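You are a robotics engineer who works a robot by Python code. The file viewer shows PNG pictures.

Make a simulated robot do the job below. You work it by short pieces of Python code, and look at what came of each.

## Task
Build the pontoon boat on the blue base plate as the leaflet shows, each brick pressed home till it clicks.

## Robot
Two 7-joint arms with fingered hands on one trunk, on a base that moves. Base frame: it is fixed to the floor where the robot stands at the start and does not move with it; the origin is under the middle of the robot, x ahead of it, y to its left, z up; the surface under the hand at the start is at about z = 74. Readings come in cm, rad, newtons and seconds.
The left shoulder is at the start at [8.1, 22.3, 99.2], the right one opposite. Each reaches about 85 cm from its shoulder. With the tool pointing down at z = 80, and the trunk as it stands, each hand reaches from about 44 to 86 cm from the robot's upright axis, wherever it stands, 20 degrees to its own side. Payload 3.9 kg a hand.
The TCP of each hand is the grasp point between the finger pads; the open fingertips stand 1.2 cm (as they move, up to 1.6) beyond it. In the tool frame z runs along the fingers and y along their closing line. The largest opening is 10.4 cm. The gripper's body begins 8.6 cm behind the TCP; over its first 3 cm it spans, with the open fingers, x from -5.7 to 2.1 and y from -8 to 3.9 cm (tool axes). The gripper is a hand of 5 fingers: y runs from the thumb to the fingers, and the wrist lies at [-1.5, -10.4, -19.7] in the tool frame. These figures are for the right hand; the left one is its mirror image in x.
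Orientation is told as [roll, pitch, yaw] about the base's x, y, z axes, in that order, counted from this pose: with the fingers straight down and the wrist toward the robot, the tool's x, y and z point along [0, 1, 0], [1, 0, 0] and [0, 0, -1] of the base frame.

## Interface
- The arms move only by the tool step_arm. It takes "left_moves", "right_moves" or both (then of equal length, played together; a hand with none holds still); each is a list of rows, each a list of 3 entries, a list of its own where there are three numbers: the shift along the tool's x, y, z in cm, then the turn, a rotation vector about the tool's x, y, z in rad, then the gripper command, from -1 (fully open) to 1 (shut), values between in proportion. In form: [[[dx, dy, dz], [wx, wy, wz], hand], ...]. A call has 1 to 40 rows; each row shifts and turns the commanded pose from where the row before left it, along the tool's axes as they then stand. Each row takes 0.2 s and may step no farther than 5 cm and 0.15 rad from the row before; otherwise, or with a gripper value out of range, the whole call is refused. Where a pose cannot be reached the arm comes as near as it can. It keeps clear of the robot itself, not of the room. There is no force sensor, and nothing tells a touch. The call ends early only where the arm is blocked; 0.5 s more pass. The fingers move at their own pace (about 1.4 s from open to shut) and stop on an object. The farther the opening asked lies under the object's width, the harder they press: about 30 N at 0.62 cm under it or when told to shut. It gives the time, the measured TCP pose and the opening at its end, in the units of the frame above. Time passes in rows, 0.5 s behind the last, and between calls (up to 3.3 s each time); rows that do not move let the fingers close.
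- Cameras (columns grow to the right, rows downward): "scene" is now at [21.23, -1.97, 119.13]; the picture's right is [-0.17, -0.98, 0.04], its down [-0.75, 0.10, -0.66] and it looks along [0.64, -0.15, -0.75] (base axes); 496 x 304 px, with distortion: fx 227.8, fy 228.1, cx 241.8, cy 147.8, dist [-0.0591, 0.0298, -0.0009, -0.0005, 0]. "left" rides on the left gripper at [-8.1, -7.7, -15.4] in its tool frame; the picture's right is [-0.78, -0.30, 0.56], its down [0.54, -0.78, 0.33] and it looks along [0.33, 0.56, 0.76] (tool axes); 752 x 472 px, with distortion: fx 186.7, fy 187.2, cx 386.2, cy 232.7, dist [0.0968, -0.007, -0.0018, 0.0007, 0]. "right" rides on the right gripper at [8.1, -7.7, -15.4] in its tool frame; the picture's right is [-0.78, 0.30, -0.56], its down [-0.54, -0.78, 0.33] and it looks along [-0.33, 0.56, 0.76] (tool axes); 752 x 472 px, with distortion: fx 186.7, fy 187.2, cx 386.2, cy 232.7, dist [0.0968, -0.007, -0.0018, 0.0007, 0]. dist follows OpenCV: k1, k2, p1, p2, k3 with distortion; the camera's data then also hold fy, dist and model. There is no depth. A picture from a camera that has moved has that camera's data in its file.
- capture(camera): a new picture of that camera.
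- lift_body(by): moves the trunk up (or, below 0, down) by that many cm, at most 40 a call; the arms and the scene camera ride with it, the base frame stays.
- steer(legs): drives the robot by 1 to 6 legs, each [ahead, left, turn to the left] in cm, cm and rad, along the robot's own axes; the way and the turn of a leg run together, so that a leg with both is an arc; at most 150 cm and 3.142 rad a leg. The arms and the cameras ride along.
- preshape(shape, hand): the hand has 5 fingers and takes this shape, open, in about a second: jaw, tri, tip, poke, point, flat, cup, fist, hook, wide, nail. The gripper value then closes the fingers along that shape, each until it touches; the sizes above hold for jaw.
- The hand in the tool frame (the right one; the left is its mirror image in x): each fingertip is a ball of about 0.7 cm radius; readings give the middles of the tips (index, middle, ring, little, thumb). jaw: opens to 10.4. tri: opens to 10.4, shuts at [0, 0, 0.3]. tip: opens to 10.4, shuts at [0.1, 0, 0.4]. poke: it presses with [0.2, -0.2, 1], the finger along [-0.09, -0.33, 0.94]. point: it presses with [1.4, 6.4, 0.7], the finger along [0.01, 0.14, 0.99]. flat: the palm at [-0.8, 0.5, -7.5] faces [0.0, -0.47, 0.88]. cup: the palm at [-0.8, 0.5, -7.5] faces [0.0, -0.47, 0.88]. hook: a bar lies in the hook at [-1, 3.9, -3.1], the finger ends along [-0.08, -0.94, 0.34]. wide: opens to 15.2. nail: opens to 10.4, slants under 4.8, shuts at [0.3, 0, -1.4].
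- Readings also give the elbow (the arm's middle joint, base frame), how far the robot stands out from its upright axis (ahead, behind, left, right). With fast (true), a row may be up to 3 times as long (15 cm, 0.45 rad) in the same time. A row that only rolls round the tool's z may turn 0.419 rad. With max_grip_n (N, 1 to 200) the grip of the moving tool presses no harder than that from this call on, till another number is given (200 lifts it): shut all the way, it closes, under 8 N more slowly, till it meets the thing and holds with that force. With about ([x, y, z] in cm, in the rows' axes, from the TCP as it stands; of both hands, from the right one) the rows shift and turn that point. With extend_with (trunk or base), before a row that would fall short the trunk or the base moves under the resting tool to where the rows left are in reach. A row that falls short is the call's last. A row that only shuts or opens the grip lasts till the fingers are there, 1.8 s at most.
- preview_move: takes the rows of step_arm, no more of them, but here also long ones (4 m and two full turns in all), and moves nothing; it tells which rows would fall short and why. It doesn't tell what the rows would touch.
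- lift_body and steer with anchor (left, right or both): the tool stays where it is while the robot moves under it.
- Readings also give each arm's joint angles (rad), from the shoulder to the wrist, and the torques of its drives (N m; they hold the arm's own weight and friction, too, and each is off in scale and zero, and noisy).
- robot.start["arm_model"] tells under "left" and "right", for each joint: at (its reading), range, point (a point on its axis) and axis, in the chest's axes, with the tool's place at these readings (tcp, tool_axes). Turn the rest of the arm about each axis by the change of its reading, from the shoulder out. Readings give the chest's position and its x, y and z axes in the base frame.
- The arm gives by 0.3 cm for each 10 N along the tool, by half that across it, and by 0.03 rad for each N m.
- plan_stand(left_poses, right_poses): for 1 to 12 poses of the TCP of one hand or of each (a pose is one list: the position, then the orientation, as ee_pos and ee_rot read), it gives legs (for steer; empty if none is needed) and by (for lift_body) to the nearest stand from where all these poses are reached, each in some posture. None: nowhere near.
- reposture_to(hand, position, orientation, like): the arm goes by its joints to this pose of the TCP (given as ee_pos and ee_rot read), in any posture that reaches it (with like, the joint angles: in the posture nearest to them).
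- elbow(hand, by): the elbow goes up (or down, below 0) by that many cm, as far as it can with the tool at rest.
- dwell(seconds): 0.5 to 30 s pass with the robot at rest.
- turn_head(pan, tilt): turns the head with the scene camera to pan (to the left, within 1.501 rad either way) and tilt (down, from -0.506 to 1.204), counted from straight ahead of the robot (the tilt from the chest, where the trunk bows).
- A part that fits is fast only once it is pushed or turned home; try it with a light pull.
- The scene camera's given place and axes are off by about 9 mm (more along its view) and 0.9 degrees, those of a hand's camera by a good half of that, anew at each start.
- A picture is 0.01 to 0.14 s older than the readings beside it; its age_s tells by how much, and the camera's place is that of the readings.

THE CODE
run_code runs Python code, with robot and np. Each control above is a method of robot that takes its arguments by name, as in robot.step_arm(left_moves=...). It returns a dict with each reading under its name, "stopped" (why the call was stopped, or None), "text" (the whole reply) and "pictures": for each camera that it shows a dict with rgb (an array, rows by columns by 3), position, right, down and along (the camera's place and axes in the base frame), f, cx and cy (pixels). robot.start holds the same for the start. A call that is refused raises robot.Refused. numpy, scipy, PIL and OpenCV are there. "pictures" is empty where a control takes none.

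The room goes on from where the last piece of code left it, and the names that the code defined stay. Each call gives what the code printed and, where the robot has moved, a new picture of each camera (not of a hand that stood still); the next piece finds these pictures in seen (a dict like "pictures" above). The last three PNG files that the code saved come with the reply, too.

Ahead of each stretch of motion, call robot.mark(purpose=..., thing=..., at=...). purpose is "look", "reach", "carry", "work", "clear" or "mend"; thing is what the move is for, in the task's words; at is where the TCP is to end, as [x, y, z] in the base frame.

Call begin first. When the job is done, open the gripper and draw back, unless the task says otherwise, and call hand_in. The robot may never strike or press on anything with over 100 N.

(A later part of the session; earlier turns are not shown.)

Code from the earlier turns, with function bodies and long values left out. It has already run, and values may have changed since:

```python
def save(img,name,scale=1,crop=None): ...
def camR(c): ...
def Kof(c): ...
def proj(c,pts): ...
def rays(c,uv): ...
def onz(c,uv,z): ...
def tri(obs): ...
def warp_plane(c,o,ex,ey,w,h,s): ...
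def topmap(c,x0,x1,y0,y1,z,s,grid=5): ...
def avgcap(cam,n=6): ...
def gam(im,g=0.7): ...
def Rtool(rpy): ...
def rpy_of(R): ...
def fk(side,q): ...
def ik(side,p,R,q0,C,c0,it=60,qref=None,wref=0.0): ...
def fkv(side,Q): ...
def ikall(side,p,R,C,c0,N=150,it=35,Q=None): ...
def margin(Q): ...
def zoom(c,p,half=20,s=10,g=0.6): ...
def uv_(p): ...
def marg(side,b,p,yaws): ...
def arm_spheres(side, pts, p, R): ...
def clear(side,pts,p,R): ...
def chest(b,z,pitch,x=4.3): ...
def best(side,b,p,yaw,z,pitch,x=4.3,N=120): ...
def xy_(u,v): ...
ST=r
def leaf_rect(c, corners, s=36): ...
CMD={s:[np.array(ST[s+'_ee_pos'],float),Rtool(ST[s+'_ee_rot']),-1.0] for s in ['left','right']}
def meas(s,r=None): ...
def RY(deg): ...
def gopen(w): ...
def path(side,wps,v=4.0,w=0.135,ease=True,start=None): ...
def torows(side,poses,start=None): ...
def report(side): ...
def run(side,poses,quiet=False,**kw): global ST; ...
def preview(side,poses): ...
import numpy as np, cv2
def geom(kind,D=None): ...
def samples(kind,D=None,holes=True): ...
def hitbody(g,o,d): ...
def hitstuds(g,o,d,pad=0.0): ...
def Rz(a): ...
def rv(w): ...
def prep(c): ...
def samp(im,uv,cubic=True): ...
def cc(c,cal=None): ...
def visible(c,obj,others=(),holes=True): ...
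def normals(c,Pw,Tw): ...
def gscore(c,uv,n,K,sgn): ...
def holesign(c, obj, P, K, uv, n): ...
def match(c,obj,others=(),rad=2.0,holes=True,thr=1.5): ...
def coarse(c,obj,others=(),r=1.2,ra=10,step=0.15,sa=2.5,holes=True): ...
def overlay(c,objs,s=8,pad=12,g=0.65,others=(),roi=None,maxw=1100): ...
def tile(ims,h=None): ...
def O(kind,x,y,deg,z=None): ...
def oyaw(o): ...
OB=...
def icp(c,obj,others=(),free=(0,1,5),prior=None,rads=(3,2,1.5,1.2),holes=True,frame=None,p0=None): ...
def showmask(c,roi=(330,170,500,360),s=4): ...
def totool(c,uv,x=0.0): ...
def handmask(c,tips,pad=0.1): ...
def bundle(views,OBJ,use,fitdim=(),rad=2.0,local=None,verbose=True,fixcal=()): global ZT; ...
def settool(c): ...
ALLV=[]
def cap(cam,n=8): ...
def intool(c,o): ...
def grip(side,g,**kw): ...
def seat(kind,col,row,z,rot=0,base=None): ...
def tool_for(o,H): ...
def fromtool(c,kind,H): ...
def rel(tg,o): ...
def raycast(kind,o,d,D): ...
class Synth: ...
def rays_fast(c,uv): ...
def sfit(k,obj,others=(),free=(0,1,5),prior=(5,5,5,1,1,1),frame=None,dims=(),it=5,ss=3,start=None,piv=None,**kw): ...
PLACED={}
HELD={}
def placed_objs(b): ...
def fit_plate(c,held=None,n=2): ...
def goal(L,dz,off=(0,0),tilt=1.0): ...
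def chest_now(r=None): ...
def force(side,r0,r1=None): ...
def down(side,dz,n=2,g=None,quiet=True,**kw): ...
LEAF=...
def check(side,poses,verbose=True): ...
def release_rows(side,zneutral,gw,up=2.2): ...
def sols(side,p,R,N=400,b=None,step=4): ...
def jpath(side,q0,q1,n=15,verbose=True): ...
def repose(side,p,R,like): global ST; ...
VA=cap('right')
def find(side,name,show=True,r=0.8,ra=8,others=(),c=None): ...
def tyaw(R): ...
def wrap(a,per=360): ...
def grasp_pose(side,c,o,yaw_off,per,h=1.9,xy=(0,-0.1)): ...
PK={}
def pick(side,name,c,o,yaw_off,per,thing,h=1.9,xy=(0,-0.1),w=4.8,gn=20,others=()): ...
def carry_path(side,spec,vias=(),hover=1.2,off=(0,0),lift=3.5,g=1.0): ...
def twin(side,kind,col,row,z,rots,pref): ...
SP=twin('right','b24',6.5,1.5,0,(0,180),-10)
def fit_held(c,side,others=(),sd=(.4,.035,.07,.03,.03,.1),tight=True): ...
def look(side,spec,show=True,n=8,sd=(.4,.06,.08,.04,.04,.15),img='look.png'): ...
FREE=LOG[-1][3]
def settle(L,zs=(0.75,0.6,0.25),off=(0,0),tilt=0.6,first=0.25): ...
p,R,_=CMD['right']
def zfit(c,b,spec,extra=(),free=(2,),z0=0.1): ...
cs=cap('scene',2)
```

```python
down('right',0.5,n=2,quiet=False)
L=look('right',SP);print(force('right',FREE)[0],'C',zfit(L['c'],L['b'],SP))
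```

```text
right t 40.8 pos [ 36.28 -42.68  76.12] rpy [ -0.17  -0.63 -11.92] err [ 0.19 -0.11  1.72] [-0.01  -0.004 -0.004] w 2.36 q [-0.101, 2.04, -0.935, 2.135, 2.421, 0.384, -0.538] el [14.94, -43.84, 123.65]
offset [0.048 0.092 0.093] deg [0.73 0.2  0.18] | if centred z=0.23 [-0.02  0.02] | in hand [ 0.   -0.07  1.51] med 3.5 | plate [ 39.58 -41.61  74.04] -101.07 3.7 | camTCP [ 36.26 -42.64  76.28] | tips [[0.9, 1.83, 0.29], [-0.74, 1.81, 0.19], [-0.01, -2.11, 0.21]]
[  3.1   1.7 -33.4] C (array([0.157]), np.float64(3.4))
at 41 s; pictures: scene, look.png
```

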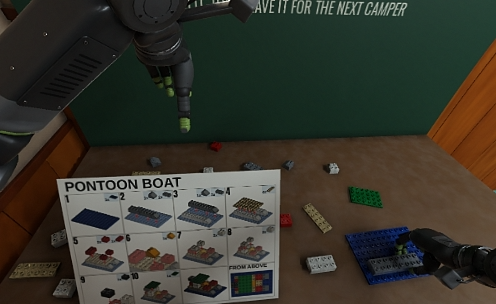

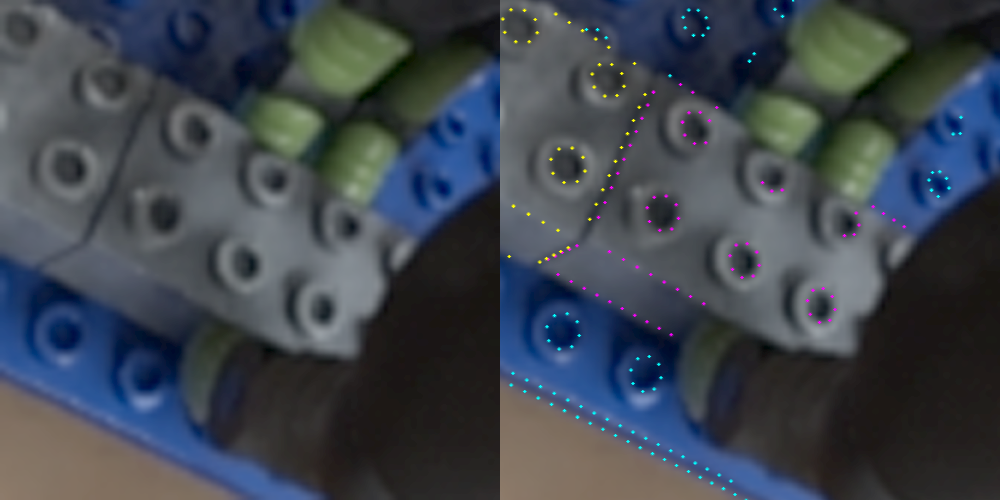

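```python
p,R,_=CMD['right'];P_=lambda z:np.array([p[0]+0.08,p[1]-0.04,z])
robot.mark(purpose='mend',thing='grey 2x4 brick',at=P_(76.6).tolist())
run('right',[(P_(75.3),R,1),(P_(76.15),R,1),(P_(76.15),R,gopen(3.8)),(P_(76.78),R,gopen(3.8)),(P_(76.78),R,1),(P_(76.3),R,1),(P_(75.8),R,1),(P_(75.4),R,1)])
c=cap('right');b,S=fit_plate(c,seat(*SP));z=zfit(c,b,SP);print(force('right',FREE)[0],'C',z,'in hand',intool(c,seat(*SP,base=b))[0],c['tips'][[0,1,4]],b[1],oyaw(b))
save(gam(c['rgb'],.6),'a.png',5,(290,205,420,315))
```

```text
right t 44.6 pos [ 36.12 -42.6   76.36] rpy [  0.17  -0.52 -11.8 ] err [-0.05  0.01  0.96] [-0.003 -0.003 -0.002] w 2.36 q [-0.061, 2.046, -0.962, 2.143, 2.426, 0.367, -0.553] el [14.35, -43.54, 124.0]
[  0.8   1.2 -15.1] C (array([0.016]), np.float64(3.4)) in hand [-0.02396933 -0.17407386  1.91120997] [[ 0.69  1.79  0.42]
 [-0.9   1.69  0.3 ]
 [-0.01 -2.21  0.24]] [ 39.42030286 -41.72986888  73.95761074] -102.1189116901259
at 45 s; pictures: scene, right, a.png
```

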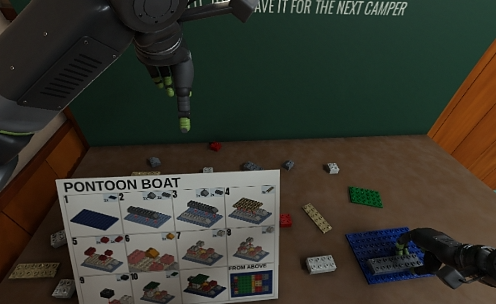

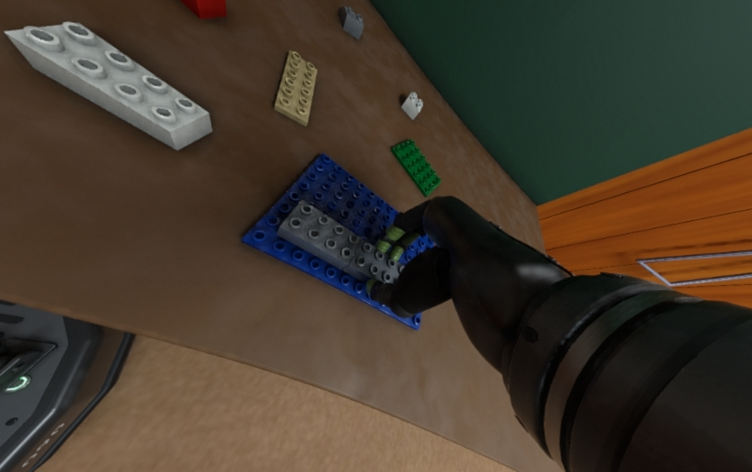

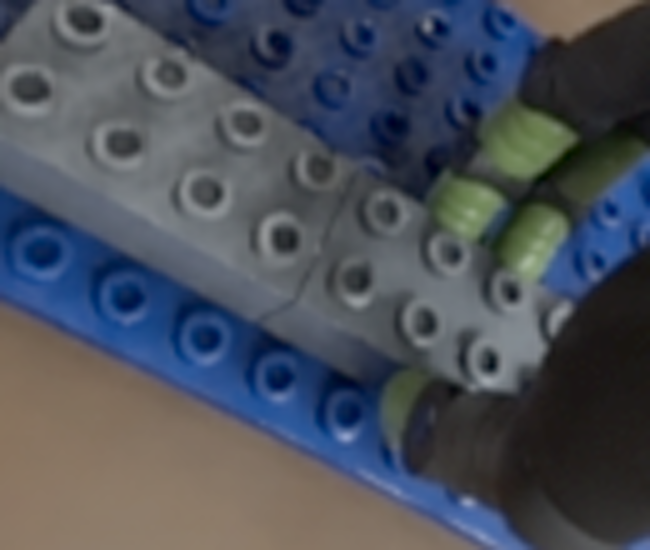

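```python
PLACED['gC']=SP;OB['base']=O('base',b[1][0],b[1][1],oyaw(b));OB['s1']=O('slope',76.95,-30.55,29.5)
print('120');sols('right',np.array([76.95,-30.55,76]),RY(119.5))
print('120 hover');sols('right',np.array([76,-31,80]),RY(119.5))
for b_ in [[14.4,9.4,5],[18,4,0],[20,0,0],[20,5,-5],[16,0,5]]:
    print(b_,np.round(uv_(b_)),best('right',b_,[76.95,-30.55,76],119.5,111.4,0.1,0.0,N=300),best('right',b_,[35,-47.5,77],-12,111.4,0.1,0.0,N=300))
k=cc(VA)
for px in [(342,12),(340,37)]: print(onz(k,[px],75))
k=cc([v for v in ALLV if v['cam']=='right' and abs(v['t']-29.5)<.1][0])
for px in [(446,146),(431,156),(424,126),(431,109)]: print(onz(k,[px],75))
```

```text
120
none
120 hover
none
[14.4, 9.4, 5] [12. 12.] None (0.51, 25.2)
[18, 4, 0] [17.  8.] None (0.3, 27.7)
[20, 0, 0] [20.  4.] None (0.17, 27.0)
[20, 5, -5] [18.  9.] None (0.33, 27.5)
[16, 0, 5] [16.  4.] None (0.19, 28.7)
[[78.54649707 34.25241208 75.        ]]
[[74.66147353 24.96289711 75.        ]]
[[78.28732265 34.41265863 75.        ]]
[[75.09045608 25.66927954 75.        ]]
[[70.50536598 32.91133302 75.        ]]
[[70.31699122 42.06801173 75.        ]]
at 45 s; pictures: none, as the robot has not moved
```

```python
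tg=seat('slope',9.5,1.5,0,0);pS=tg[1]+[0,0,2];print(pS,oyaw(tg))
print('pick');sols('right',np.array([76.95,-30.55,76]),RY(-60.5))
print('place');sols('right',pS,RY(168))
def simulate(side,q,poses,C=None,c0=None):
    if C is None: C,c0=chest_now()
    Qs=[];out=[]
    for p,R,g in poses:
        q,e,pts=ik(side,p,R,q,C,c0,it=25);S,r_=arm_spheres(side,pts[None],np.asarray(p),R)
        d=np.linalg.norm(S[0][:,None]-LEAF[None],axis=2).min(1)-r_;Qs.append(q);out.append((d[:14].min(),d[14:].min(),e,margin(q[None])[0],pts[3,2]))
    return np.array(Qs),np.array(out)
```

```text
[ 34.94799382 -47.31542632  76.6       ] -102.1189116901259
pick
  [ 0.96  0.01  0.03  0.93  2.63  1.38 -2.26] el [ 41. -17.  91.] m 0.24 cl 2.1
  [ 0.96  0.03 -0.03  0.93 -0.46 -1.39  0.91] el [ 41. -18.  91.] m 0.44 cl 2.8
  [ 1.    0.21 -0.4   0.93 -0.13 -1.45  1.09] el [ 40. -23.  92.] m 0.56 cl 6.0
  [ 1.04 -0.24  0.58  0.93  2.16  1.19 -2.47] el [ 43. -11.  93.] m 0.17 cl -2.8
  [ 1.16  0.39 -0.96  0.93 -2.8   1.42 -1.79] el [ 41. -28.  97.] m 0.06 cl 8.6
  [ 1.16  0.4  -0.96  0.93  0.34 -1.42  1.35] el [ 41. -28.  97.] m 0.59 cl 8.6
  [ 1.32  0.46 -1.38  0.93 -2.49  1.34 -1.63] el [ 42. -30. 101.] m 0.37 cl 9.1
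  [ 1.34  0.46 -1.41  0.93  0.67 -1.33  1.52] el [ 42. -30. 101.] m 0.68 cl 9.1
  [ 1.45  0.47 -1.67  0.93 -2.28  1.25 -1.53] el [ 42. -30. 104.] m 0.58 cl 9.1
  [ 1.47  0.46 -1.71  0.93  0.89 -1.24  1.62] el [ 43. -30. 104.] m 0.77 cl 9.0
  [ 1.62  0.41 -2.09  0.93 -1.99  1.1  -1.43] el [ 44. -29. 108.] m 0.47 cl 8.6
  [ 1.64  0.41 -2.13  0.93  1.18 -1.09  1.72] el [ 44. -29. 109.] m 0.44 cl 8.6
  [ 1.76  0.3  -2.5   0.93 -1.66  0.92 -1.38] el [ 45. -26. 112.] m 0.06 cl 7.7
  [ 1.76  0.3  -2.51  0.93  1.49 -0.92  1.77] el [ 45. -26. 112.] m 0.06 cl 7.7
place
  [ 0.99 -0.01  1.24  1.53  1.62  1.95 -1.45] el [ 41. -19.  91.] m 0.06 cl 4.9
  [ 1.   -0.01  1.24  1.53 -1.53 -1.94  1.69] el [ 41. -19.  91.] m 0.07 cl 4.8
  [ 1.06 -0.03  1.32  1.53  1.54  1.87 -1.45] el [ 42. -18.  92.] m 0.14 cl 4.1
  [ 1.07 -0.03  1.33  1.53 -1.6  -1.86  1.69] el [ 42. -18.  93.] m 0.14 cl 4.0
  [ 1.2  -0.05  1.48  1.53 -1.74 -1.72  1.7 ] el [ 44. -18.  96.] m 0.29 cl 3.3
  [ 1.21 -0.05  1.5   1.53  1.39  1.7  -1.44] el [ 44. -18.  96.] m 0.30 cl 3.2
  [ 1.35 -0.05  1.65  1.53 -1.89 -1.56  1.74] el [ 46. -18. 100.] m 0.35 cl 3.4
  [ 1.35 -0.05  1.66  1.53  1.25  1.56 -1.4 ] el [ 46. -18. 100.] m 0.35 cl 3.4
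  [ 1.5  -0.03  1.83  1.53 -2.06 -1.41  1.81] el [ 47. -19. 105.] m 0.38 cl 4.6
  [ 0.7   1.36 -0.88  1.53 -1.61  1.94  0.2 ] el [ 16. -46. 105.] m 0.07 cl 32.0
  [ 1.33  1.4  -1.64  1.53 -1.48  1.81  0.2 ] el [ 18. -46. 108.] m 0.20 cl 32.0
  [ 1.34  1.4  -1.65  1.53  1.66 -1.8  -2.94] el [ 18. -46. 108.] m 0.06 cl 32.0
  [ 1.74  0.08  2.13  1.53 -2.39 -1.18  1.99] el [ 47. -22. 112.] m 0.44 cl 10.7
  [ 2.03  1.32 -2.5   1.53 -1.32  1.63  0.17] el [ 20. -46. 112.] m 0.06 cl 32.0
  [ 1.88  0.18  2.3   1.53  0.5   1.08 -0.99] el [ 45. -25. 116.] m 0.27 cl 15.8
  [-0.97  1.89  0.41  1.53 -1.24  1.55  0.14] el [ 21. -45. 114.] m 0.18 cl 32.0
  [-0.9   1.96  0.27  1.53 -1.16  1.48  0.11] el [ 23. -45. 116.] m 0.25 cl 32.0
  [-0.85  2.18 -0.03  1.53 -0.9   1.27 -0.01] el [ 28. -42. 120.] m 0.31 cl 32.0
  [-0.94  2.51 -0.35  1.53  2.73 -1.05  2.82] el [ 35. -36. 122.] m 0.06 cl 28.8
at 45 s; pictures: none, as the robot has not moved
```

```python
C,c0=chest_now();pP=np.array([76.95,-30.55,76])
Q,pts=ikall('right',pP,RY(-60.5),C,c0,N=600)
cands=[]
for sg in (1,-1):
    for ez in (94,98,102,106,110):
        ok=(Q[:,5]*sg>0)&(margin(Q)>0.1)&(pts[:,3,1]<-20)
        i=np.where(ok)[0][np.abs(pts[ok,3,2]-ez).argmin()];cands.append(Q[i])
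def yawpath(side,start,pts_,yaws,g=1.0):
    # dense way points so that turns over 180 degrees keep their sense
    return path(side,[(np.array(p_,float),RY(a),g) for p_,a in zip(pts_,yaws)],start=start)
opts={'neg1':([[76,-31,80],[62,-37,82],[48,-43,82],[35,-47.5,80.5],[35,-47.5,77]],[-62,-105,-150,-192,-192]),
'neg2':([[76,-31,80],[62,-40,82],[45,-50,82],[35,-47.5,80.5],[35,-47.5,77]],[-62,-75,-120,-192,-192]),
'pos':([[76,-31,80],[62,-37,82],[48,-43,82],[35,-47.5,80.5],[35,-47.5,77]],[-58,10,90,168,168])}
for nm,(pp,yy) in opts.items():
    ps=yawpath('right',(pP,RY(-60.5),1),pp,yy)
    for q in cands:
        Qs,out=simulate('right',q,ps)
        print(nm,np.round(q,1),'->',np.round(Qs[-1],1),'cl %.1f err %.3f margin %.2f maxdq %.2f'%(out[:,:2].min(),out[:,2].max(),out[:,3].min(),np.abs(np.diff(Qs,axis=0)).max()))
```

```text
neg1 [ 1.2  0.4 -1.   0.9 -2.8  1.4 -1.8] -> [ 1.3  1.4 -1.6  1.5 -1.5  1.8  0.2] cl 8.8 err 0.000 margin 0.00 maxdq 0.27
neg1 [ 1.2  0.4 -1.1  0.9 -2.7  1.4 -1.7] -> [ 1.3  1.4 -1.6  1.5 -1.5  1.8  0.2] cl 9.0 err 0.000 margin 0.00 maxdq 0.19
neg1 [ 1.4  0.5 -1.5  0.9 -2.4  1.3 -1.6] -> [ 1.3  1.4 -1.6  1.5 -1.5  1.8  0.2] cl 9.4 err 0.000 margin 0.00 maxdq 0.14
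neg1 [ 1.5  0.4 -1.9  0.9 -2.1  1.2 -1.5] -> [ 1.5  1.4 -1.8  1.5 -1.5  1.8  0.2] cl 9.4 err 0.000 margin 0.05 maxdq 0.12
neg1 [ 1.7  0.4 -2.2  0.9 -1.9  1.  -1.4] -> [ 2.   1.3 -2.4  1.5 -1.3  1.7  0.2] cl 9.0 err 0.000 margin 0.15 maxdq 0.12
neg1 [ 1.1  0.3 -0.7  0.9  0.1 -1.5  1.2] -> [ 2.   1.2 -2.6  1.3  2.  -1.6  3. ] cl 7.8 err 0.206 margin 0.00 maxdq 1.65
neg1 [ 1.2  0.4 -1.1  0.9  0.5 -1.4  1.4] -> [ 2.   1.2 -2.6  1.3  2.  -1.6  3. ] cl 9.0 err 0.206 margin 0.00 maxdq 1.65
neg1 [ 1.4  0.5 -1.5  0.9  0.7 -1.3  1.6] -> [ 2.   1.2 -2.6  1.3  2.  -1.6  3. ] cl 9.4 err 0.206 margin 0.00 maxdq 1.65
neg1 [ 1.5  0.5 -1.8  0.9  1.  -1.2  1.6] -> [ 2.   1.2 -2.6  1.3  2.  -1.6  3. ] cl 9.4 err 0.206 margin 0.00 maxdq 1.65
neg1 [ 1.7  0.4 -2.2  0.9  1.3 -1.   1.7] -> [ 2.   1.2 -2.6  1.3  2.  -1.6  3. ] cl 9.0 err 0.206 margin 0.00 maxdq 0.25
neg2 [ 1.2  0.4 -1.   0.9 -2.8  1.4 -1.8] -> [ 1.   1.4 -1.3  1.5 -1.5  1.9  0.2] cl 8.8 err 0.000 margin 0.00 maxdq 0.16
neg2 [ 1.2  0.4 -1.1  0.9 -2.7  1.4 -1.7] -> [ 1.   1.4 -1.3  1.5 -1.5  1.9  0.2] cl 8.9 err 0.000 margin 0.00 maxdq 0.15
neg2 [ 1.4  0.5 -1.5  0.9 -2.4  1.3 -1.6] -> [ 1.1  1.4 -1.4  1.5 -1.5  1.9  0.2] cl 9.4 err 0.000 margin 0.02 maxdq 0.15
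neg2 [ 1.5  0.4 -1.9  0.9 -2.1  1.2 -1.5] -> [ 1.6  1.4 -1.9  1.5 -1.4  1.8  0.2] cl 9.4 err 0.000 margin 0.09 maxdq 0.15
neg2 [ 1.7  0.4 -2.2  0.9 -1.9  1.  -1.4] -> [ 2.   1.3 -2.5  1.5 -1.3  1.7  0.2] cl 9.0 err 0.000 margin 0.08 maxdq 0.15
neg2 [ 1.1  0.3 -0.7  0.9  0.1 -1.5  1.2] -> [ 2.   1.2 -2.6  1.3  2.  -1.6  3. ] cl 7.7 err 0.205 margin 0.00 maxdq 1.51
neg2 [ 1.2  0.4 -1.1  0.9  0.5 -1.4  1.4] -> [ 2.   1.2 -2.6  1.3  2.  -1.6  3. ] cl 9.0 err 0.205 margin 0.00 maxdq 1.51
neg2 [ 1.4  0.5 -1.5  0.9  0.7 -1.3  1.6] -> [ 2.   1.2 -2.6  1.3  2.  -1.6  3. ] cl 9.4 err 0.205 margin 0.00 maxdq 1.51
neg2 [ 1.5  0.5 -1.8  0.9  1.  -1.2  1.6] -> [ 2.   1.2 -2.6  1.3  2.  -1.6  3. ] cl 9.4 err 0.205 margin 0.00 maxdq 1.51
neg2 [ 1.7  0.4 -2.2  0.9  1.3 -1.   1.7] -> [ 2.   1.2 -2.6  1.3  2.  -1.6  3. ] cl 9.0 err 0.205 margin 0.00 maxdq 0.15
pos [ 1.2  0.4 -1.   0.9 -2.8  1.4 -1.8] -> [ 1.7  0.7 -2.6  0.  -2.9 -2.  -3. ] cl 9.1 err 2.344 margin 0.00 maxdq 2.25
pos [ 1.2  0.4 -1.1  0.9 -2.7  1.4 -1.7] -> [ 1.7  0.7 -2.6  0.  -2.9 -2.  -3. ] cl 9.2 err 2.344 margin 0.00 maxdq 2.25
pos [ 1.4  0.5 -1.5  0.9 -2.4  1.3 -1.6] -> [ 1.7  0.7 -2.6  0.  -2.9 -2.  -3. ] cl 9.7 err 2.344 margin 0.00 maxdq 2.25
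pos [ 1.5  0.4 -1.9  0.9 -2.1  1.2 -1.5] -> [ 1.7  0.7 -2.6  0.  -2.9 -2.  -3. ] cl 9.7 err 2.344 margin 0.00 maxdq 2.25
pos [ 1.7  0.4 -2.2  0.9 -1.9  1.  -1.4] -> [ 1.7  0.7 -2.6  0.  -2.9 -2.  -3. ] cl 9.2 err 2.344 margin 0.00 maxdq 2.25
pos [ 1.1  0.3 -0.7  0.9  0.1 -1.5  1.2] -> [ 0.8  1.4 -1.   1.5  1.5 -1.9 -2.9] cl 8.0 err 0.000 margin 0.00 maxdq 0.20
pos [ 1.2  0.4 -1.1  0.9  0.5 -1.4  1.4] -> [ 0.9  1.4 -1.1  1.5  1.6 -1.9 -2.9] cl 9.3 err 0.000 margin 0.03 maxdq 0.24
pos [ 1.4  0.5 -1.5  0.9  0.7 -1.3  1.6] -> [ 1.2  1.4 -1.5  1.5  1.6 -1.8 -2.9] cl 9.6 err 0.000 margin 0.05 maxdq 0.27
pos [ 1.5  0.5 -1.8  0.9  1.  -1.2  1.6] -> [ 1.5  1.4 -1.8  1.5  1.7 -1.8 -3. ] cl 9.7 err 0.000 margin 0.05 maxdq 0.30
pos [ 1.7  0.4 -2.2  0.9  1.3 -1.   1.7] -> [ 1.8  1.4 -2.2  1.5  1.7 -1.7 -3. ] cl 9.3 err 0.000 margin 0.04 maxdq 0.37
at 45 s; pictures: none, as the robot has not moved
```

```python
def chest_at(b):
    """present trunk pose on another base pose (deg)"""
    C,c0=chest_now();b0=np.array(ST['robot x, y, heading']);Q=Rz(np.radians(b[2])-b0[2])
    return Q@C,np.array([b[0],b[1],0])+Q@(c0-[b0[0],b0[1],0])
for b_ in [[14.4,9.4,0],[14.4,9.4,8],[12,9.4,8],[12,6,8],[12,6,15],[10,9,15]]:
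    Cb,cb_=chest_at(b_);Q,pts=ikall('right',pP,RY(-60.5),Cb,cb_,N=400)
    for ez in (98,104,110):
        ok=(Q[:,5]<0)&(margin(Q)>0.1)&(pts[:,3,1]<-20)&(Q[:,1]<1.57)
        if not ok.any(): continue
        q=Q[np.where(ok)[0][np.abs(pts[ok,3,2]-ez).argmin()]]
        Qs,out=simulate('right',q,yawpath('right',(pP,RY(-60.5),1),*opts['pos']),Cb,cb_)
        print(b_,np.round(q,1),'->',np.round(Qs[-1],2),'cl %.1f err %.3f margin %.2f end %.2f maxdq %.2f'%(out[:,:2].min(),out[:,2].max(),out[:,3].min(),out[-1,3],np.abs(np.diff(Qs,axis=0)).max()))
```

```text
[14.4, 9.4, 0] [ 1.1  0.7 -1.1  1.1  0.5 -1.5  1.5] -> [ 0.76  1.62 -1.16  1.61  1.72 -1.71 -2.97] cl 10.5 err 0.000 margin 0.03 end 0.03 maxdq 0.29
[14.4, 9.4, 0] [ 1.4  0.7 -1.7  1.1  0.8 -1.3  1.7] -> [ 1.44  1.62 -1.8   1.61  1.69 -1.75 -2.96] cl 10.7 err 0.000 margin 0.04 end 0.04 maxdq 0.30
[14.4, 9.4, 0] [ 1.7  0.7 -2.1  1.1  1.1 -1.1  1.8] -> [ 1.98  1.63 -2.3   1.61  1.65 -1.78 -2.96] cl 10.6 err 0.000 margin 0.04 end 0.04 maxdq 0.33
[14.4, 9.4, 8] [ 1.   0.9 -0.9  1.3  0.5 -1.5  1.5] -> [ 1.32  1.82 -1.78  1.66  1.72 -1.66 -3.  ] cl 11.1 err 0.000 margin 0.00 end 0.00 maxdq 0.39
[14.4, 9.4, 8] [ 1.3  0.9 -1.5  1.3  0.8 -1.4  1.7] -> [ 1.35  1.82 -1.8   1.66  1.71 -1.67 -3.  ] cl 11.4 err 0.000 margin 0.00 end 0.00 maxdq 0.33
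[14.4, 9.4, 8] [ 1.7  0.9 -2.2  1.3  1.1 -1.1  1.9] -> [ 1.96  1.91 -2.19  1.66  1.54 -1.87 -2.99] cl 11.3 err 0.000 margin 0.00 end 0.01 maxdq 0.30
[12, 9.4, 8] [ 1.   0.8 -1.   1.2  0.5 -1.5  1.5] -> [ 1.17  1.75 -1.64  1.6   1.76 -1.66 -3.  ] cl 10.5 err 0.000 margin 0.00 end 0.00 maxdq 0.35
[12, 9.4, 8] [ 1.3  0.9 -1.5  1.2  0.8 -1.3  1.7] -> [ 1.31  1.76 -1.75  1.6   1.73 -1.68 -3.  ] cl 10.7 err 0.000 margin 0.00 end 0.00 maxdq 0.31
[12, 9.4, 8] [ 1.6  0.8 -2.   1.2  1.  -1.2  1.8] -> [ 1.87  1.81 -2.16  1.6   1.61 -1.82 -2.98] cl 10.7 err 0.000 margin 0.02 end 0.02 maxdq 0.30
[12, 6, 8] [ 1.1  0.8 -1.   1.2  0.5 -1.5  1.6] -> [ 0.84  1.76 -1.36  1.71  1.82 -1.58 -2.91] cl 11.3 err 0.000 margin 0.10 end 0.10 maxdq 0.34
[12, 6, 8] [ 1.5  0.8 -1.7  1.2  0.9 -1.3  1.8] -> [ 1.53  1.77 -1.91  1.71  1.71 -1.72 -2.88] cl 11.6 err 0.000 margin 0.12 end 0.12 maxdq 0.31
[12, 6, 8] [ 1.7  0.8 -2.1  1.2  1.1 -1.2  1.9] -> [ 1.99  1.83 -2.25  1.71  1.6  -1.85 -2.87] cl 11.4 err 0.000 margin 0.03 end 0.14 maxdq 0.30
[12, 6, 15] [ 0.9  0.9 -0.9  1.3  0.5 -1.5  1.6] -> [ 1.05  1.92 -1.66  1.75  1.83 -1.51 -2.95] cl 11.7 err 0.000 margin 0.05 end 0.05 maxdq 0.49
[12, 6, 15] [ 1.3  1.  -1.5  1.3  0.8 -1.4  1.8] -> [ 1.37  1.94 -1.86  1.75  1.74 -1.62 -2.93] cl 11.8 err 0.000 margin 0.07 end 0.07 maxdq 0.37
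[12, 6, 15] [ 1.7  1.  -2.1  1.3  1.  -1.2  1.9] -> [ 1.8   2.02 -2.09  1.75  1.59 -1.83 -2.91] cl 11.8 err 0.000 margin 0.06 end 0.09 maxdq 0.29
[10, 9, 15] [ 1.   0.9 -0.9  1.2  0.5 -1.5  1.5] -> [ 1.87  1.96 -2.12  1.59  1.57 -1.85 -3.  ] cl 10.5 err 0.002 margin 0.00 end 0.00 maxdq 0.46
[10, 9, 15] [ 1.3  1.  -1.5  1.2  0.8 -1.3  1.7] -> [ 1.87  1.96 -2.12  1.59  1.57 -1.85 -3.  ] cl 10.8 err 0.002 margin 0.00 end 0.00 maxdq 0.34
[10, 9, 15] [ 1.7  1.  -2.1  1.2  1.1 -1.1  1.8] -> [ 1.87  1.96 -2.12  1.59  1.57 -1.85 -3.  ] cl 10.7 err 0.002 margin 0.00 end 0.00 maxdq 0.29
at 45 s; pictures: none, as the robot has not moved
```

```python
pB=np.array([78.3,-17.9,76]);pBs=seat('b24',2.5,5.5,0)[1]+[0,0,2];print(pBs)
for b_ in [[14,0,-8],[14,-4,-8],[12,-4,-8],[14,-4,-18],[16,0,-18],[12,-8,-15]]:
    Cb,cb_=chest_at(b_);Q,pts=ikall('right',pP,RY(-60.5),Cb,cb_,N=400)
    print(b_,np.round(uv_(b_)),'B',best('right',b_,pB,37,111.4,0.1,0.0,N=200),best('right',b_,pBs,78,111.4,0.1,0.0,N=200))
    for ez in (100,107):
        ok=(Q[:,5]<0)&(margin(Q)>0.1)&(pts[:,3,1]<-25)&(Q[:,1]<1.57)
        if not ok.any(): continue
        q=Q[np.where(ok)[0][np.abs(pts[ok,3,2]-ez).argmin()]]
        Qs,out=simulate('right',q,yawpath('right',(pP,RY(-60.5),1),*opts['pos']),Cb,cb_)
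        print('   ',np.round(q,1),'->',np.round(Qs[-1],2),'cl %.1f err %.3f margin %.2f end %.2f maxdq %.2f'%(out[:,:2].min(),out[:,2].max(),out[:,3].min(),out[-1,3],np.abs(np.diff(Qs,axis=0)).max()))
```

```text
[ 43.55670583 -37.70865383  76.6       ]
[14, 0, -8] [14.  3.] B (0.76, 12.8) (0.64, 20.3)
    [ 1.3  0.3 -1.4  1.   0.6 -1.5  1.6] -> [ 1.15  1.37 -1.42  1.8   1.7  -1.81 -2.63] cl 11.5 err 0.000 margin 0.12 end 0.19 maxdq 0.26
    [ 1.6  0.3 -2.   1.   1.1 -1.2  1.8] -> [ 1.76  1.34 -2.13  1.8   1.8  -1.67 -2.66] cl 11.5 err 0.000 margin 0.23 end 0.34 maxdq 0.34
[14, -4, -8] [15. -1.] B (0.69, 12.8) (0.55, 20.3)
    [ 1.3  0.2 -1.4  0.9  0.6 -1.5  1.7] -> [ 1.2   1.33 -1.49  1.89  1.73 -1.78 -2.5 ] cl 11.8 err 0.000 margin 0.16 end 0.23 maxdq 0.26
    [ 1.6  0.2 -2.   0.9  1.1 -1.3  1.9] -> [ 1.79  1.29 -2.18  1.89  1.83 -1.61 -2.54] cl 11.8 err 0.000 margin 0.26 end 0.39 maxdq 0.35
[12, -4, -8] [13. -1.] B (0.61, 12.8) (0.61, 20.3)
    [ 1.3  0.1 -1.3  0.8  0.5 -1.4  1.6] -> [ 1.12  1.27 -1.36  1.83  1.72 -1.83 -2.5 ] cl 11.3 err 0.000 margin 0.11 end 0.18 maxdq 0.24
    [ 1.6  0.1 -2.1  0.8  1.2 -1.2  1.8] -> [ 1.77  1.23 -2.16  1.83  1.86 -1.62 -2.55] cl 11.2 err 0.000 margin 0.19 end 0.39 maxdq 0.38
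[14, -4, -18] [15. -1.] B (0.34, 11.6) (0.67, 20.3)
    [ 1.3 -0.1 -1.2  0.5  0.4 -1.4  1.5] -> [ 1.14  1.05 -1.31  1.76  1.65 -1.95 -2.51] cl 10.1 err 0.000 margin 0.00 end 0.06 maxdq 0.22
    [ 1.6 -0.2 -2.3  0.5  1.5 -1.1  1.7] -> [ 1.69  1.02 -2.06  1.76  1.87 -1.65 -2.57] cl 9.7 err 0.000 margin 0.00 end 0.36 maxdq 0.54
[16, 0, -18] [16.  4.] B (0.51, 12.4) (0.71, 20.3)
    [ 1.3  0.1 -1.4  0.8  0.5 -1.4  1.5] -> [ 1.2   1.15 -1.41  1.73  1.64 -1.91 -2.64] cl 10.6 err 0.000 margin 0.03 end 0.10 maxdq 0.24
    [ 1.6  0.  -2.1  0.8  1.2 -1.2  1.7] -> [ 1.68  1.12 -2.03  1.73  1.81 -1.69 -2.67] cl 10.6 err 0.000 margin 0.23 end 0.31 maxdq 0.38
[12, -8, -15] [13. -5.] B (0.22, 10.9) (0.62, 20.3)
    [ 1.3 -0.3 -0.8  0.3  0.  -1.3  1.4] -> [ 1.06  1.02 -1.23  1.81  1.66 -1.95 -2.38] cl 9.3 err 0.000 margin 0.00 end 0.05 maxdq 0.29
    [ 1.5 -0.3 -2.2  0.3  1.4 -1.2  1.6] -> [ 1.7   0.99 -2.06  1.81  1.91 -1.6  -2.46] cl 9.7 err 0.000 margin 0.00 end 0.41 maxdq 0.55
at 45 s; pictures: none, as the robot has not moved
```

```python
def steer_to(b):
    global ST
    b0=np.array(ST['robot x, y, heading']);d=Rz(-b0[2])@np.array([b[0]-b0[0],b[1]-b0[1],0]);dh=np.radians(b[2])-b0[2]
    if abs(dh)>1e-3:
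        # arc: body-frame way that ends at d
        A=np.array([[np.sin(dh),-(1-np.cos(dh))],[1-np.cos(dh),np.sin(dh)]])/dh;leg=np.linalg.solve(A,d[:2])
    else: leg=d[:2]
    return [float(leg[0]),float(leg[1]),float(dh)]
def steer(legs,**kw):
    global ST
    b0=np.array(ST['robot x, y, heading']);r=robot.steer(legs=legs,**kw);ST=r;b1=np.array(r['robot x, y, heading']);Q=Rz(b1[2]-b0[2])
    for s in CMD:
        if kw.get('anchor') in (s,'both'): continue
        CMD[s][0]=np.r_[b1[:2],0]+Q@(CMD[s][0]-np.r_[b0[:2],0]);CMD[s][1]=Q@CMD[s][1]
    print('steer stopped:',r['stopped'],'base',b1[:2],round(np.degrees(b1[2]),1),'uv',np.round(uv_(b1),1));report('left');report('right')
p,R,_=CMD['right']
robot.mark(purpose='work',thing='grey 2x4 brick',at=[p[0],p[1],76.3])
down('right',0.35,n=1,quiet=False);print(force('right',FREE)[0])
robot.mark(purpose='clear',thing='grey 2x4 brick',at=[42,-39,86])
rel_=release_rows('right',76.45,4.4)
ps=rel_+path('right',[(rel_[-1][0]+[0.2,0,3],rel_[-1][1],gopen(4.6)),([42,-39,86],RY(-18),gopen(5))],start=rel_[-1])
run('right',ps)
c=cap('right');b,S=fit_plate(c);print(b[1],oyaw(b),[zfit(c,b,v) for v in PLACED.values()]);OB['base']=O('base',b[1][0],b[1][1],oyaw(b))
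robot.mark(purpose='reach',thing='grey slope brick',at=[76.95,-30.55,76])
steer([steer_to([14.4,0,-7.85])])
def find_like(side,p,R,qref,N=500,cond=None):
    C,c0=chest_now();Q,pts=ikall(side,p,R,C,c0,N=N)
    if cond is not None: Q=Q[cond(Q,pts)]
    return Q[np.linalg.norm(Q-qref,axis=1).argmin()]
ql=find_like('right',[74,-32,85],RY(-58),np.array([1.6,0.35,-2.0,1.0,1.1,-1.2,1.8]));print(np.round(ql,2));_=jpath('right',ST['right_joint angles'],ql)
```

```text
right t 45.1 pos [ 36.19 -42.71  76.38] rpy [  0.06  -0.63 -11.8 ] err [ 0.02 -0.1   1.33] [-0.006 -0.005 -0.002] w 2.37 q [-0.066, 2.04, -0.956, 2.138, 2.428, 0.37, -0.555] el [14.38, -43.59, 123.72]
[  3.    1.3 -24.5]
right t 48.0 pos [ 42.05 -38.92  85.89] rpy [  0.     0.23 -17.88] err [ 0.05  0.08 -0.11] [0.001 0.004 0.002] w 4.92 q [-0.195, 2.457, -0.668, 2.311, 2.738, 0.358, -0.368] el [20.75, -36.01, 133.76]
[ 39.5014098  -41.70624364  74.00670277] -102.1307593527671 [(array([-0.055]), np.float64(4.8)), (array([-0.04]), np.float64(4.7))]
steer stopped: None base [14.65  0.07] -7.9 uv [14.3  3.3]
left t 49.8 pos [ 64.42  -6.56 111.02] rpy [-0.11 -0.06 -7.73] err [-0.14 -0.13 -0.05] [-0.003  0.    -0.   ] w 10.36 q [1.709, 0.19, -0.967, 1.653, 0.949, -2.007, 1.136] el [54.05, 21.19, 112.74]
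right t 49.8 pos [ 42.13 -48.37  86.  ] rpy [  0.     0.11 -17.82] err [-0.07 -0.04  0.  ] [0.001 0.002 0.004] w 4.92 q [-0.195, 2.457, -0.67, 2.311, 2.738, 0.36, -0.368] el [20.94, -45.56, 133.73]
[ 1.8   0.47 -1.99  1.32  1.13 -1.37  1.84]
[ 42. -48.  86.] [ -0.  -0. -18.] [ 21. -45. 134.] 27.3
[ 42. -49.  84.] [ 20.   4. -29.] [ 13. -51. 128.] 32.4
[ 43. -46.  80.] [ 35.  14. -32.] [ 10. -54. 119.] 34.2
[ 45. -41.  75.] [ 44.  28. -29.] [ 12. -55. 110.] 30.2
[ 50. -35.  72.] [ 42.  39. -26.] [ 19. -55. 104.] 25.1
[ 56. -30.  71.] [ 26.  42. -33.] [ 28. -52. 103.] 21.6
[ 64. -30.  74.] [  6.  29. -47.] [ 37. -47. 106.] 17.5
[ 74. -32.  85.] [ -0.   0. -58.] [ 43. -40. 114.] 13.0
at 50 s; pictures: scene, right, left
```

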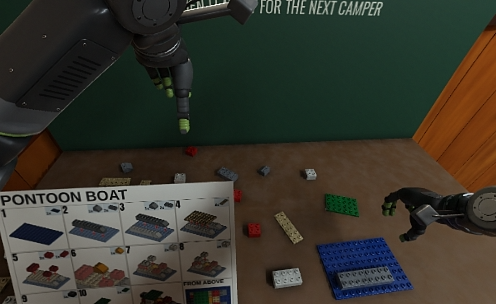

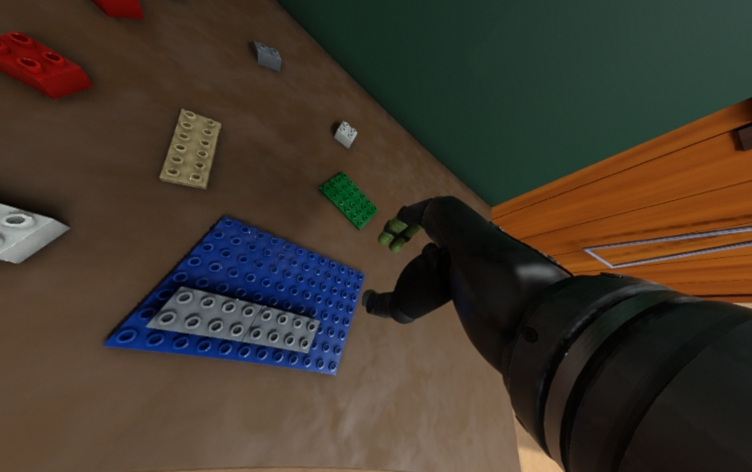

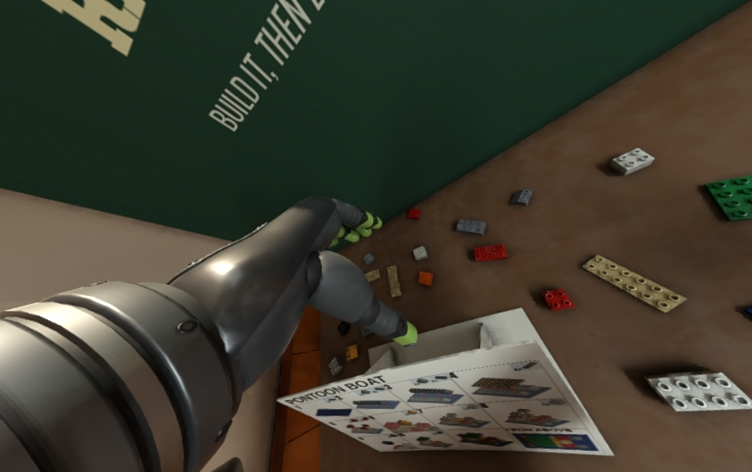

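```python
SL={'left':cap('left',6)}
def plan_repose(side,targets,follow,cond=None,N=300,top=4,zmin=81.5,q0=None):
    """targets: list of (p,yaw); follow(start)->poses"""
    C,c0=chest_now();q0=np.array(ST[side+'_joint angles']) if q0 is None else q0;res=[]
    for p,a in targets:
        Q,pts=ikall(side,p,RY(a),C,c0,N=N);ok=(margin(Q)>0.15)&(Q[:,1]<1.57)
        if cond is not None: ok&=cond(Q,pts)
        Q=Q[ok];keep=[]
        for q in Q[np.argsort(np.abs(Q-q0).sum(1))]:
            if all(np.abs(q-k_).max()>0.35 for k_ in keep): keep.append(q)
        for q in keep[:8]:
            P_,Rw,cl=jpath(side,q0,q,verbose=False);tilt=np.degrees(np.arccos(-Rw[:,2,2])).max();ln=np.linalg.norm(np.diff(P_,axis=0),axis=1).sum()
            if P_[:,2].min()<zmin or cl.min()<3: continue
            res.append([tilt/10+ln/15+np.abs(q-q0).max(),p,a,q,P_[:,2].min(),tilt,ln])
    res.sort(key=lambda r:r[0]);out=[]
    for r_ in res[:14]:
        Qs,o=simulate(side,r_[3],follow((np.array(r_[1],float),RY(r_[2]),0)))
        if o[:,2].max()<0.01: out.append(r_+[o[:,3].min(),o[:,:2].min(),Qs[-1],Qs])
    out.sort(key=lambda r:r[0]-8*min(r[7],0.25))
    for r_ in out[:top]: print(r_[1],r_[2],np.round(r_[3],2),'zmin %.1f tilt %.0f len %.0f | margin %.2f clear %.1f end'%tuple(r_[4:9]),np.round(r_[9],2))
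    return out
def follow(s):
    a=path('right',[(pP+[0,0,5],RY(-60.5),0),(pP,RY(-60.5),0)],start=s)
    return a+yawpath('right',(pP,RY(-60.5),1),*opts['pos'])
out=plan_repose('right',[([x,y,z],a) for x,y in [(52,-44),(58,-41),(64,-38)] for z in (87,92) for a in (-20,-40)],follow)
```

```text
code62:13: RuntimeWarning: invalid value encountered in arccos
  P_,Rw,cl=jpath(side,q0,q,verbose=False);tilt=np.degrees(np.arccos(-Rw[:,2,2])).max();ln=np.linalg.norm(np.diff(P_,axis=0),axis=1).sum()
[52, -44, 87] -20 [ 0.57  1.45 -0.54  2.18  0.91 -1.18  0.99] zmin 83.8 tilt nan len 24 | margin 0.02 clear 10.6 end [ 0.62  1.33 -0.8   1.82  1.61 -1.94 -2.62]
[52, -44, 87] -20 [ 0.29  1.31 -0.18  2.18  0.88 -1.31  0.88] zmin 83.7 tilt nan len 28 | margin 0.00 clear 10.4 end [ 0.57  1.32 -0.74  1.82  1.6  -1.95 -2.61]
[52, -44, 87] -20 [ 1.04  1.49 -1.05  2.18  0.93 -1.12  1.03] zmin 83.6 tilt nan len 22 | margin 0.09 clear 11.3 end [ 0.95  1.38 -1.2   1.82  1.67 -1.84 -2.62]
[52, -44, 87] -20 [ 0.25  0.91  0.1   2.18  0.72 -1.61  0.58] zmin 84.1 tilt nan len 34 | margin 0.00 clear 9.7 end [ 0.57  1.32 -0.74  1.82  1.6  -1.95 -2.61]
at 50 s; pictures: none, as the robot has not moved
```

```python
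for qq in ([1.4,1.5,-1.45,2.18,0.95,-1.1,1.05],[1.75,1.5,-1.8,2.18,0.95,-1.1,1.05]):
    ql=find_like('right',[52,-44,87],RY(-20),np.array(qq),N=1500);P_,Rw,cl=jpath('right',ST['right_joint angles'],ql,verbose=False)
    Qs,o=simulate('right',ql,follow((np.array([52,-44,87.]),RY(-20),0)));print(np.round(ql,2),P_[:,2].min(),o[:,3].min(),o[:,2].max(),np.round(Qs[-1],2))
```

```text
[ 1.41  1.5  -1.44  2.18  0.93 -1.1   1.05] 83.2104720044295 0.14726300789146296 9.108796286379281e-07 [ 1.27  1.39 -1.57  1.82  1.72 -1.78 -2.63]
[ 1.75  1.5  -1.8   2.18  0.93 -1.08  1.07] 82.6572833941226 0.1959032212410754 1.0193879792489591e-06 [ 1.57  1.38 -1.91  1.82  1.76 -1.72 -2.64]
at 50 s; pictures: none, as the robot has not moved
```

```python
repose('right',[52,-44,87],RY(-20),ql)
ps=path('right',[(pP+[0,0,4.5],RY(-60.5),gopen(5))]);check('right',ps)
if preview('right',ps):
    run('right',ps);c,o=find('right','s1')
```

```text
stopped: None
right t 54.6 pos [ 52.02 -43.93  86.95] rpy [  0.     0.17 -19.94] err [ 0.02  0.07 -0.05] [0.001 0.003 0.001] w 4.92 q [1.597, 1.496, -1.653, 2.182, 0.916, -1.086, 1.075] el [15.1, -55.76, 110.46]
clear arm 11.9 hand 12.2 | end arm 11.9 hand 14.2 | ikerr 0.000 margin 0.36 elbow [ 45. -37. 106.]
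9 rows: every row is in reach
right t 57.5 pos [ 76.99 -30.55  80.42] rpy [-6.000e-02  2.300e-01 -6.033e+01] err [ 0.04  0.   -0.08] [0.003 0.003 0.003] w 4.92 q [1.513, 0.367, -1.649, 1.075, 0.859, -1.459, 1.737] el [44.4, -36.91, 105.97]
s1 [ 77.05 -30.68  73.96] 29.8 med 1.2 rms 0.25
at 57 s; pictures: scene, right, find.png
```

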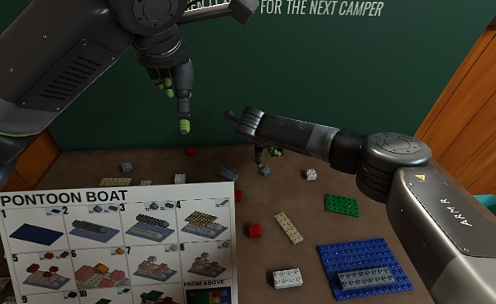

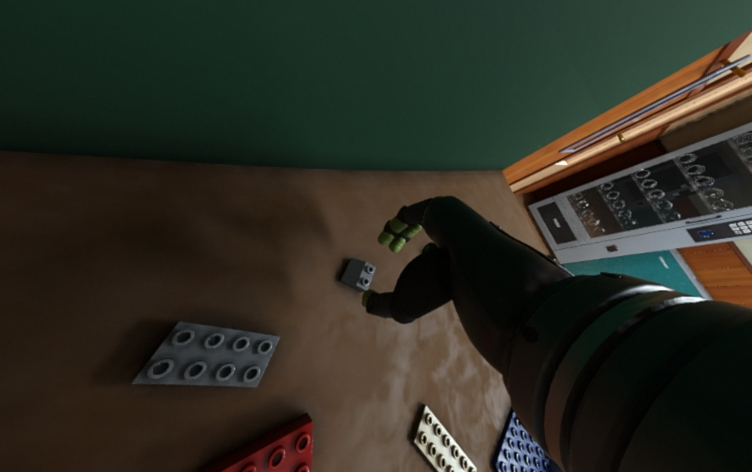

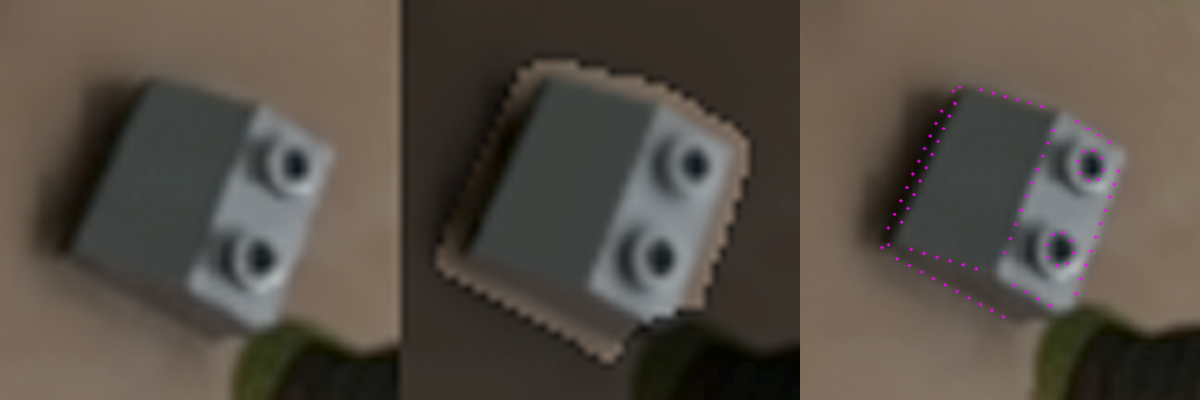

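```python
def shape(side,s):
    global ST
    ST=robot.preshape(shape=s,hand=side);CMD[side][2]=-1.0;print(ST[side+'_fingertips'],ST[side+'_grip_width'])
shape('right','tip')
pg,Rg=grasp_pose('right',c,o,-90,360,h=2.0,xy=(0.5,-0.1));print(pg,tyaw(Rg))
run('right',path('right',[(pg+[0,0,2.5],Rg,gopen(5.5)),(pg,Rg,gopen(4.8))],v=1.5)+[(pg,Rg,gopen(4.8))])
c=cap('right');o2,S=sfit(cc(c),icp(cc(c),o)[0],free=(0,1,2,5),prior=[1,1,.1,1,1,.2]);print(c['tips'].tolist(),intool(c,o2)[0],o2[1])
save(np.hstack([overlay(cc(c),[o2],roi=(340,220,440,320),s=5),showmask(c,(340,220,440,320),5)]),'a.png')
```

```text
[[0.2, 5.96, 0.24], [-0.88, -0.33, -4.52], [-2.49, -0.61, -5.49], [-3.6, -0.76, -6.15], [-0.03, -5.93, 0.19]] 9.92
[ 76.58985723 -30.9336502   75.97497391] -60.421316013989255
right t 60.1 pos [ 76.74 -30.9   75.91] rpy [-6.000e-02  2.300e-01 -6.033e+01] err [ 0.15  0.03 -0.06] [0.003 0.003 0.002] w 4.73 q [1.454, 0.349, -1.693, 1.025, 0.838, -1.379, 1.772] el [44.57, -36.27, 103.73]
[[0.01, 3.12, 0.38], [-0.89, -0.41, -4.7], [-2.49, -0.61, -5.49], [-3.6, -0.76, -6.15], [-0.08, -3.17, 0.26]] [ 0.47047734 -0.09051272  1.95967589] [ 76.99401171 -30.51413856  73.85514821]
at 60 s; pictures: scene, right, a.png
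```

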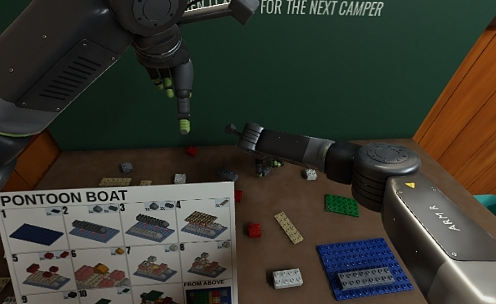

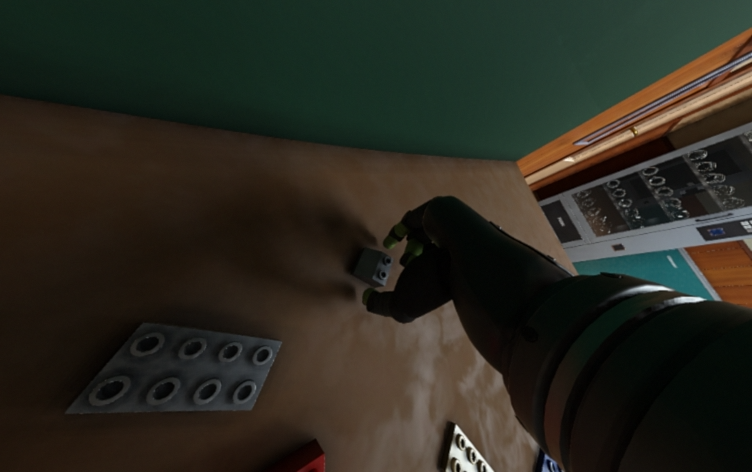

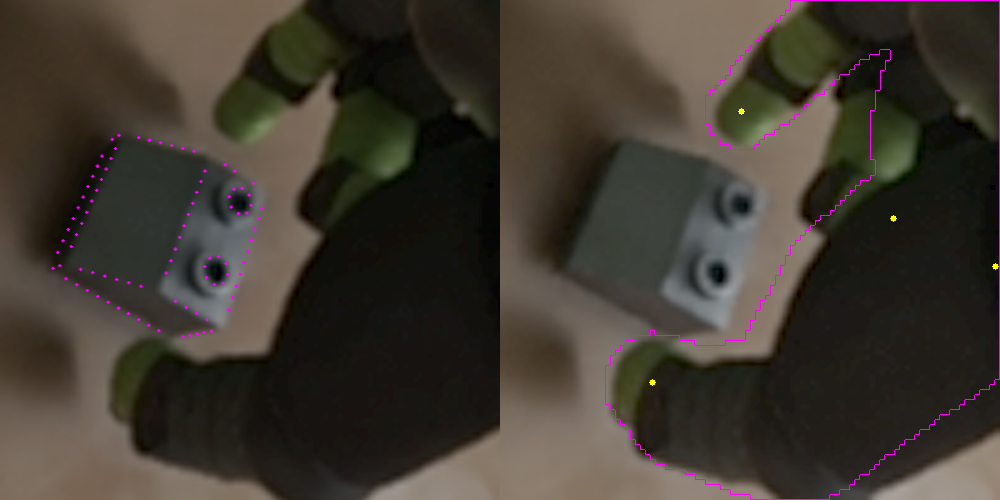

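```python
_hm=handmask
def handmask(c,tips,pad=0.1):
    M=_hm(c,tips,pad).astype(np.uint8);T=np.array(tips)
    if T[1][2]<-3:
        pl=np.array([(398,263),(405,238),(426,236),(426,256),(406,269)],float)
        if c['cam']=='left': pl[:,0]=772.4-pl[:,0]+2
        cv2.fillPoly(M,[np.round(pl).astype(np.int32)],1)
    return M>0
def after_close(side,o,yaw_off,per,fing=(0,1),others=(),img=True):
    c2=cap(side);k=cc(c2);o2,m=icp(k,o,others,rads=(3,2,1.5,1.2))
    o2,S=sfit(k,O(o2[0],o2[1][0],o2[1][1],oyaw(o2)),others,free=range(6),prior=[1,1,.025,.01,.01,.2],it=7);HELD[side]=intool(c2,o2);T=np.array(ST[side+'_fingertips'])
    PK[side]=dict(H=HELD[side],tips=T,c=c2,kind=o[0],fing=list(fing))
    print('in hand',np.round(HELD[side][0],2),'yaw rel',round(wrap(oyaw(o2)+yaw_off-tyaw(c2['tR']),per),1),'tilt',np.round(np.degrees(S.y[3:5]),1),'z',round(o2[1][2],2),'tips',T[list(fing)+[4]].tolist(),'med',round(S.med,1))
    if img:
        u=proj(k,o2[1]+[0,0,1]);hw=42 if o[0][0]!='p' else 62;roi=(int(u[0]-hw),int(u[1]-hw),int(u[0]+hw),int(u[1]+hw))
        save(np.hstack([gam(cv2.resize(c2['rgb'][roi[1]:roi[3],roi[0]:roi[2]],(400,400),interpolation=cv2.INTER_CUBIC),.55),cv2.resize(overlay(k,[o2],roi=roi,s=400/2/hw,g=.55),(400,400))]),'held.png')
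    return o2
grip('right',1.0,max_grip_n=20)
o2=after_close('right',o2,-90,360,fing=(0,))
SP=('slope',9.5,1.5,0,0)
p,R=tool_for(seat(*SP),HELD['right']);ya=tyaw(R)%360;p=p+OB['base'][2]@[0.6,0,1.3];p0=CMD['right'][0];print(p,ya)
ps=yawpath('right',None,[p0+[-.5,0,4],[62,-37,82],[48,-43,82],p+[0,0,2.7],p],[-58,10,90,ya,ya]);check('right',ps);preview('right',ps)
```

```text
right t 61.9 pos [ 76.72 -30.92  75.95] rpy [-6.000e-02  2.300e-01 -6.033e+01] err [ 0.13  0.01 -0.02] [0.003 0.003 0.002] w 2.69 q [1.454, 0.351, -1.693, 1.026, 0.838, -1.379, 1.772] el [44.13, -36.43, 104.04]
in hand [ 0.56 -0.18  1.9 ] yaw rel 10.3 tilt [-0.2  0.2] z 73.95 tips [[0.48, 1.91, 0.46], [-0.22, -2.09, 0.3]] med 0.9
[ 34.94002245 -47.28481712  77.79254096] 157.5633377691276
clear arm 12.0 hand 11.7 | end arm 34.4 hand 33.0 | ikerr 0.000 margin 0.24 elbow [ 18. -56. 109.]
31 rows: every row is in reach
at 62 s; pictures: scene, right, held.png
```

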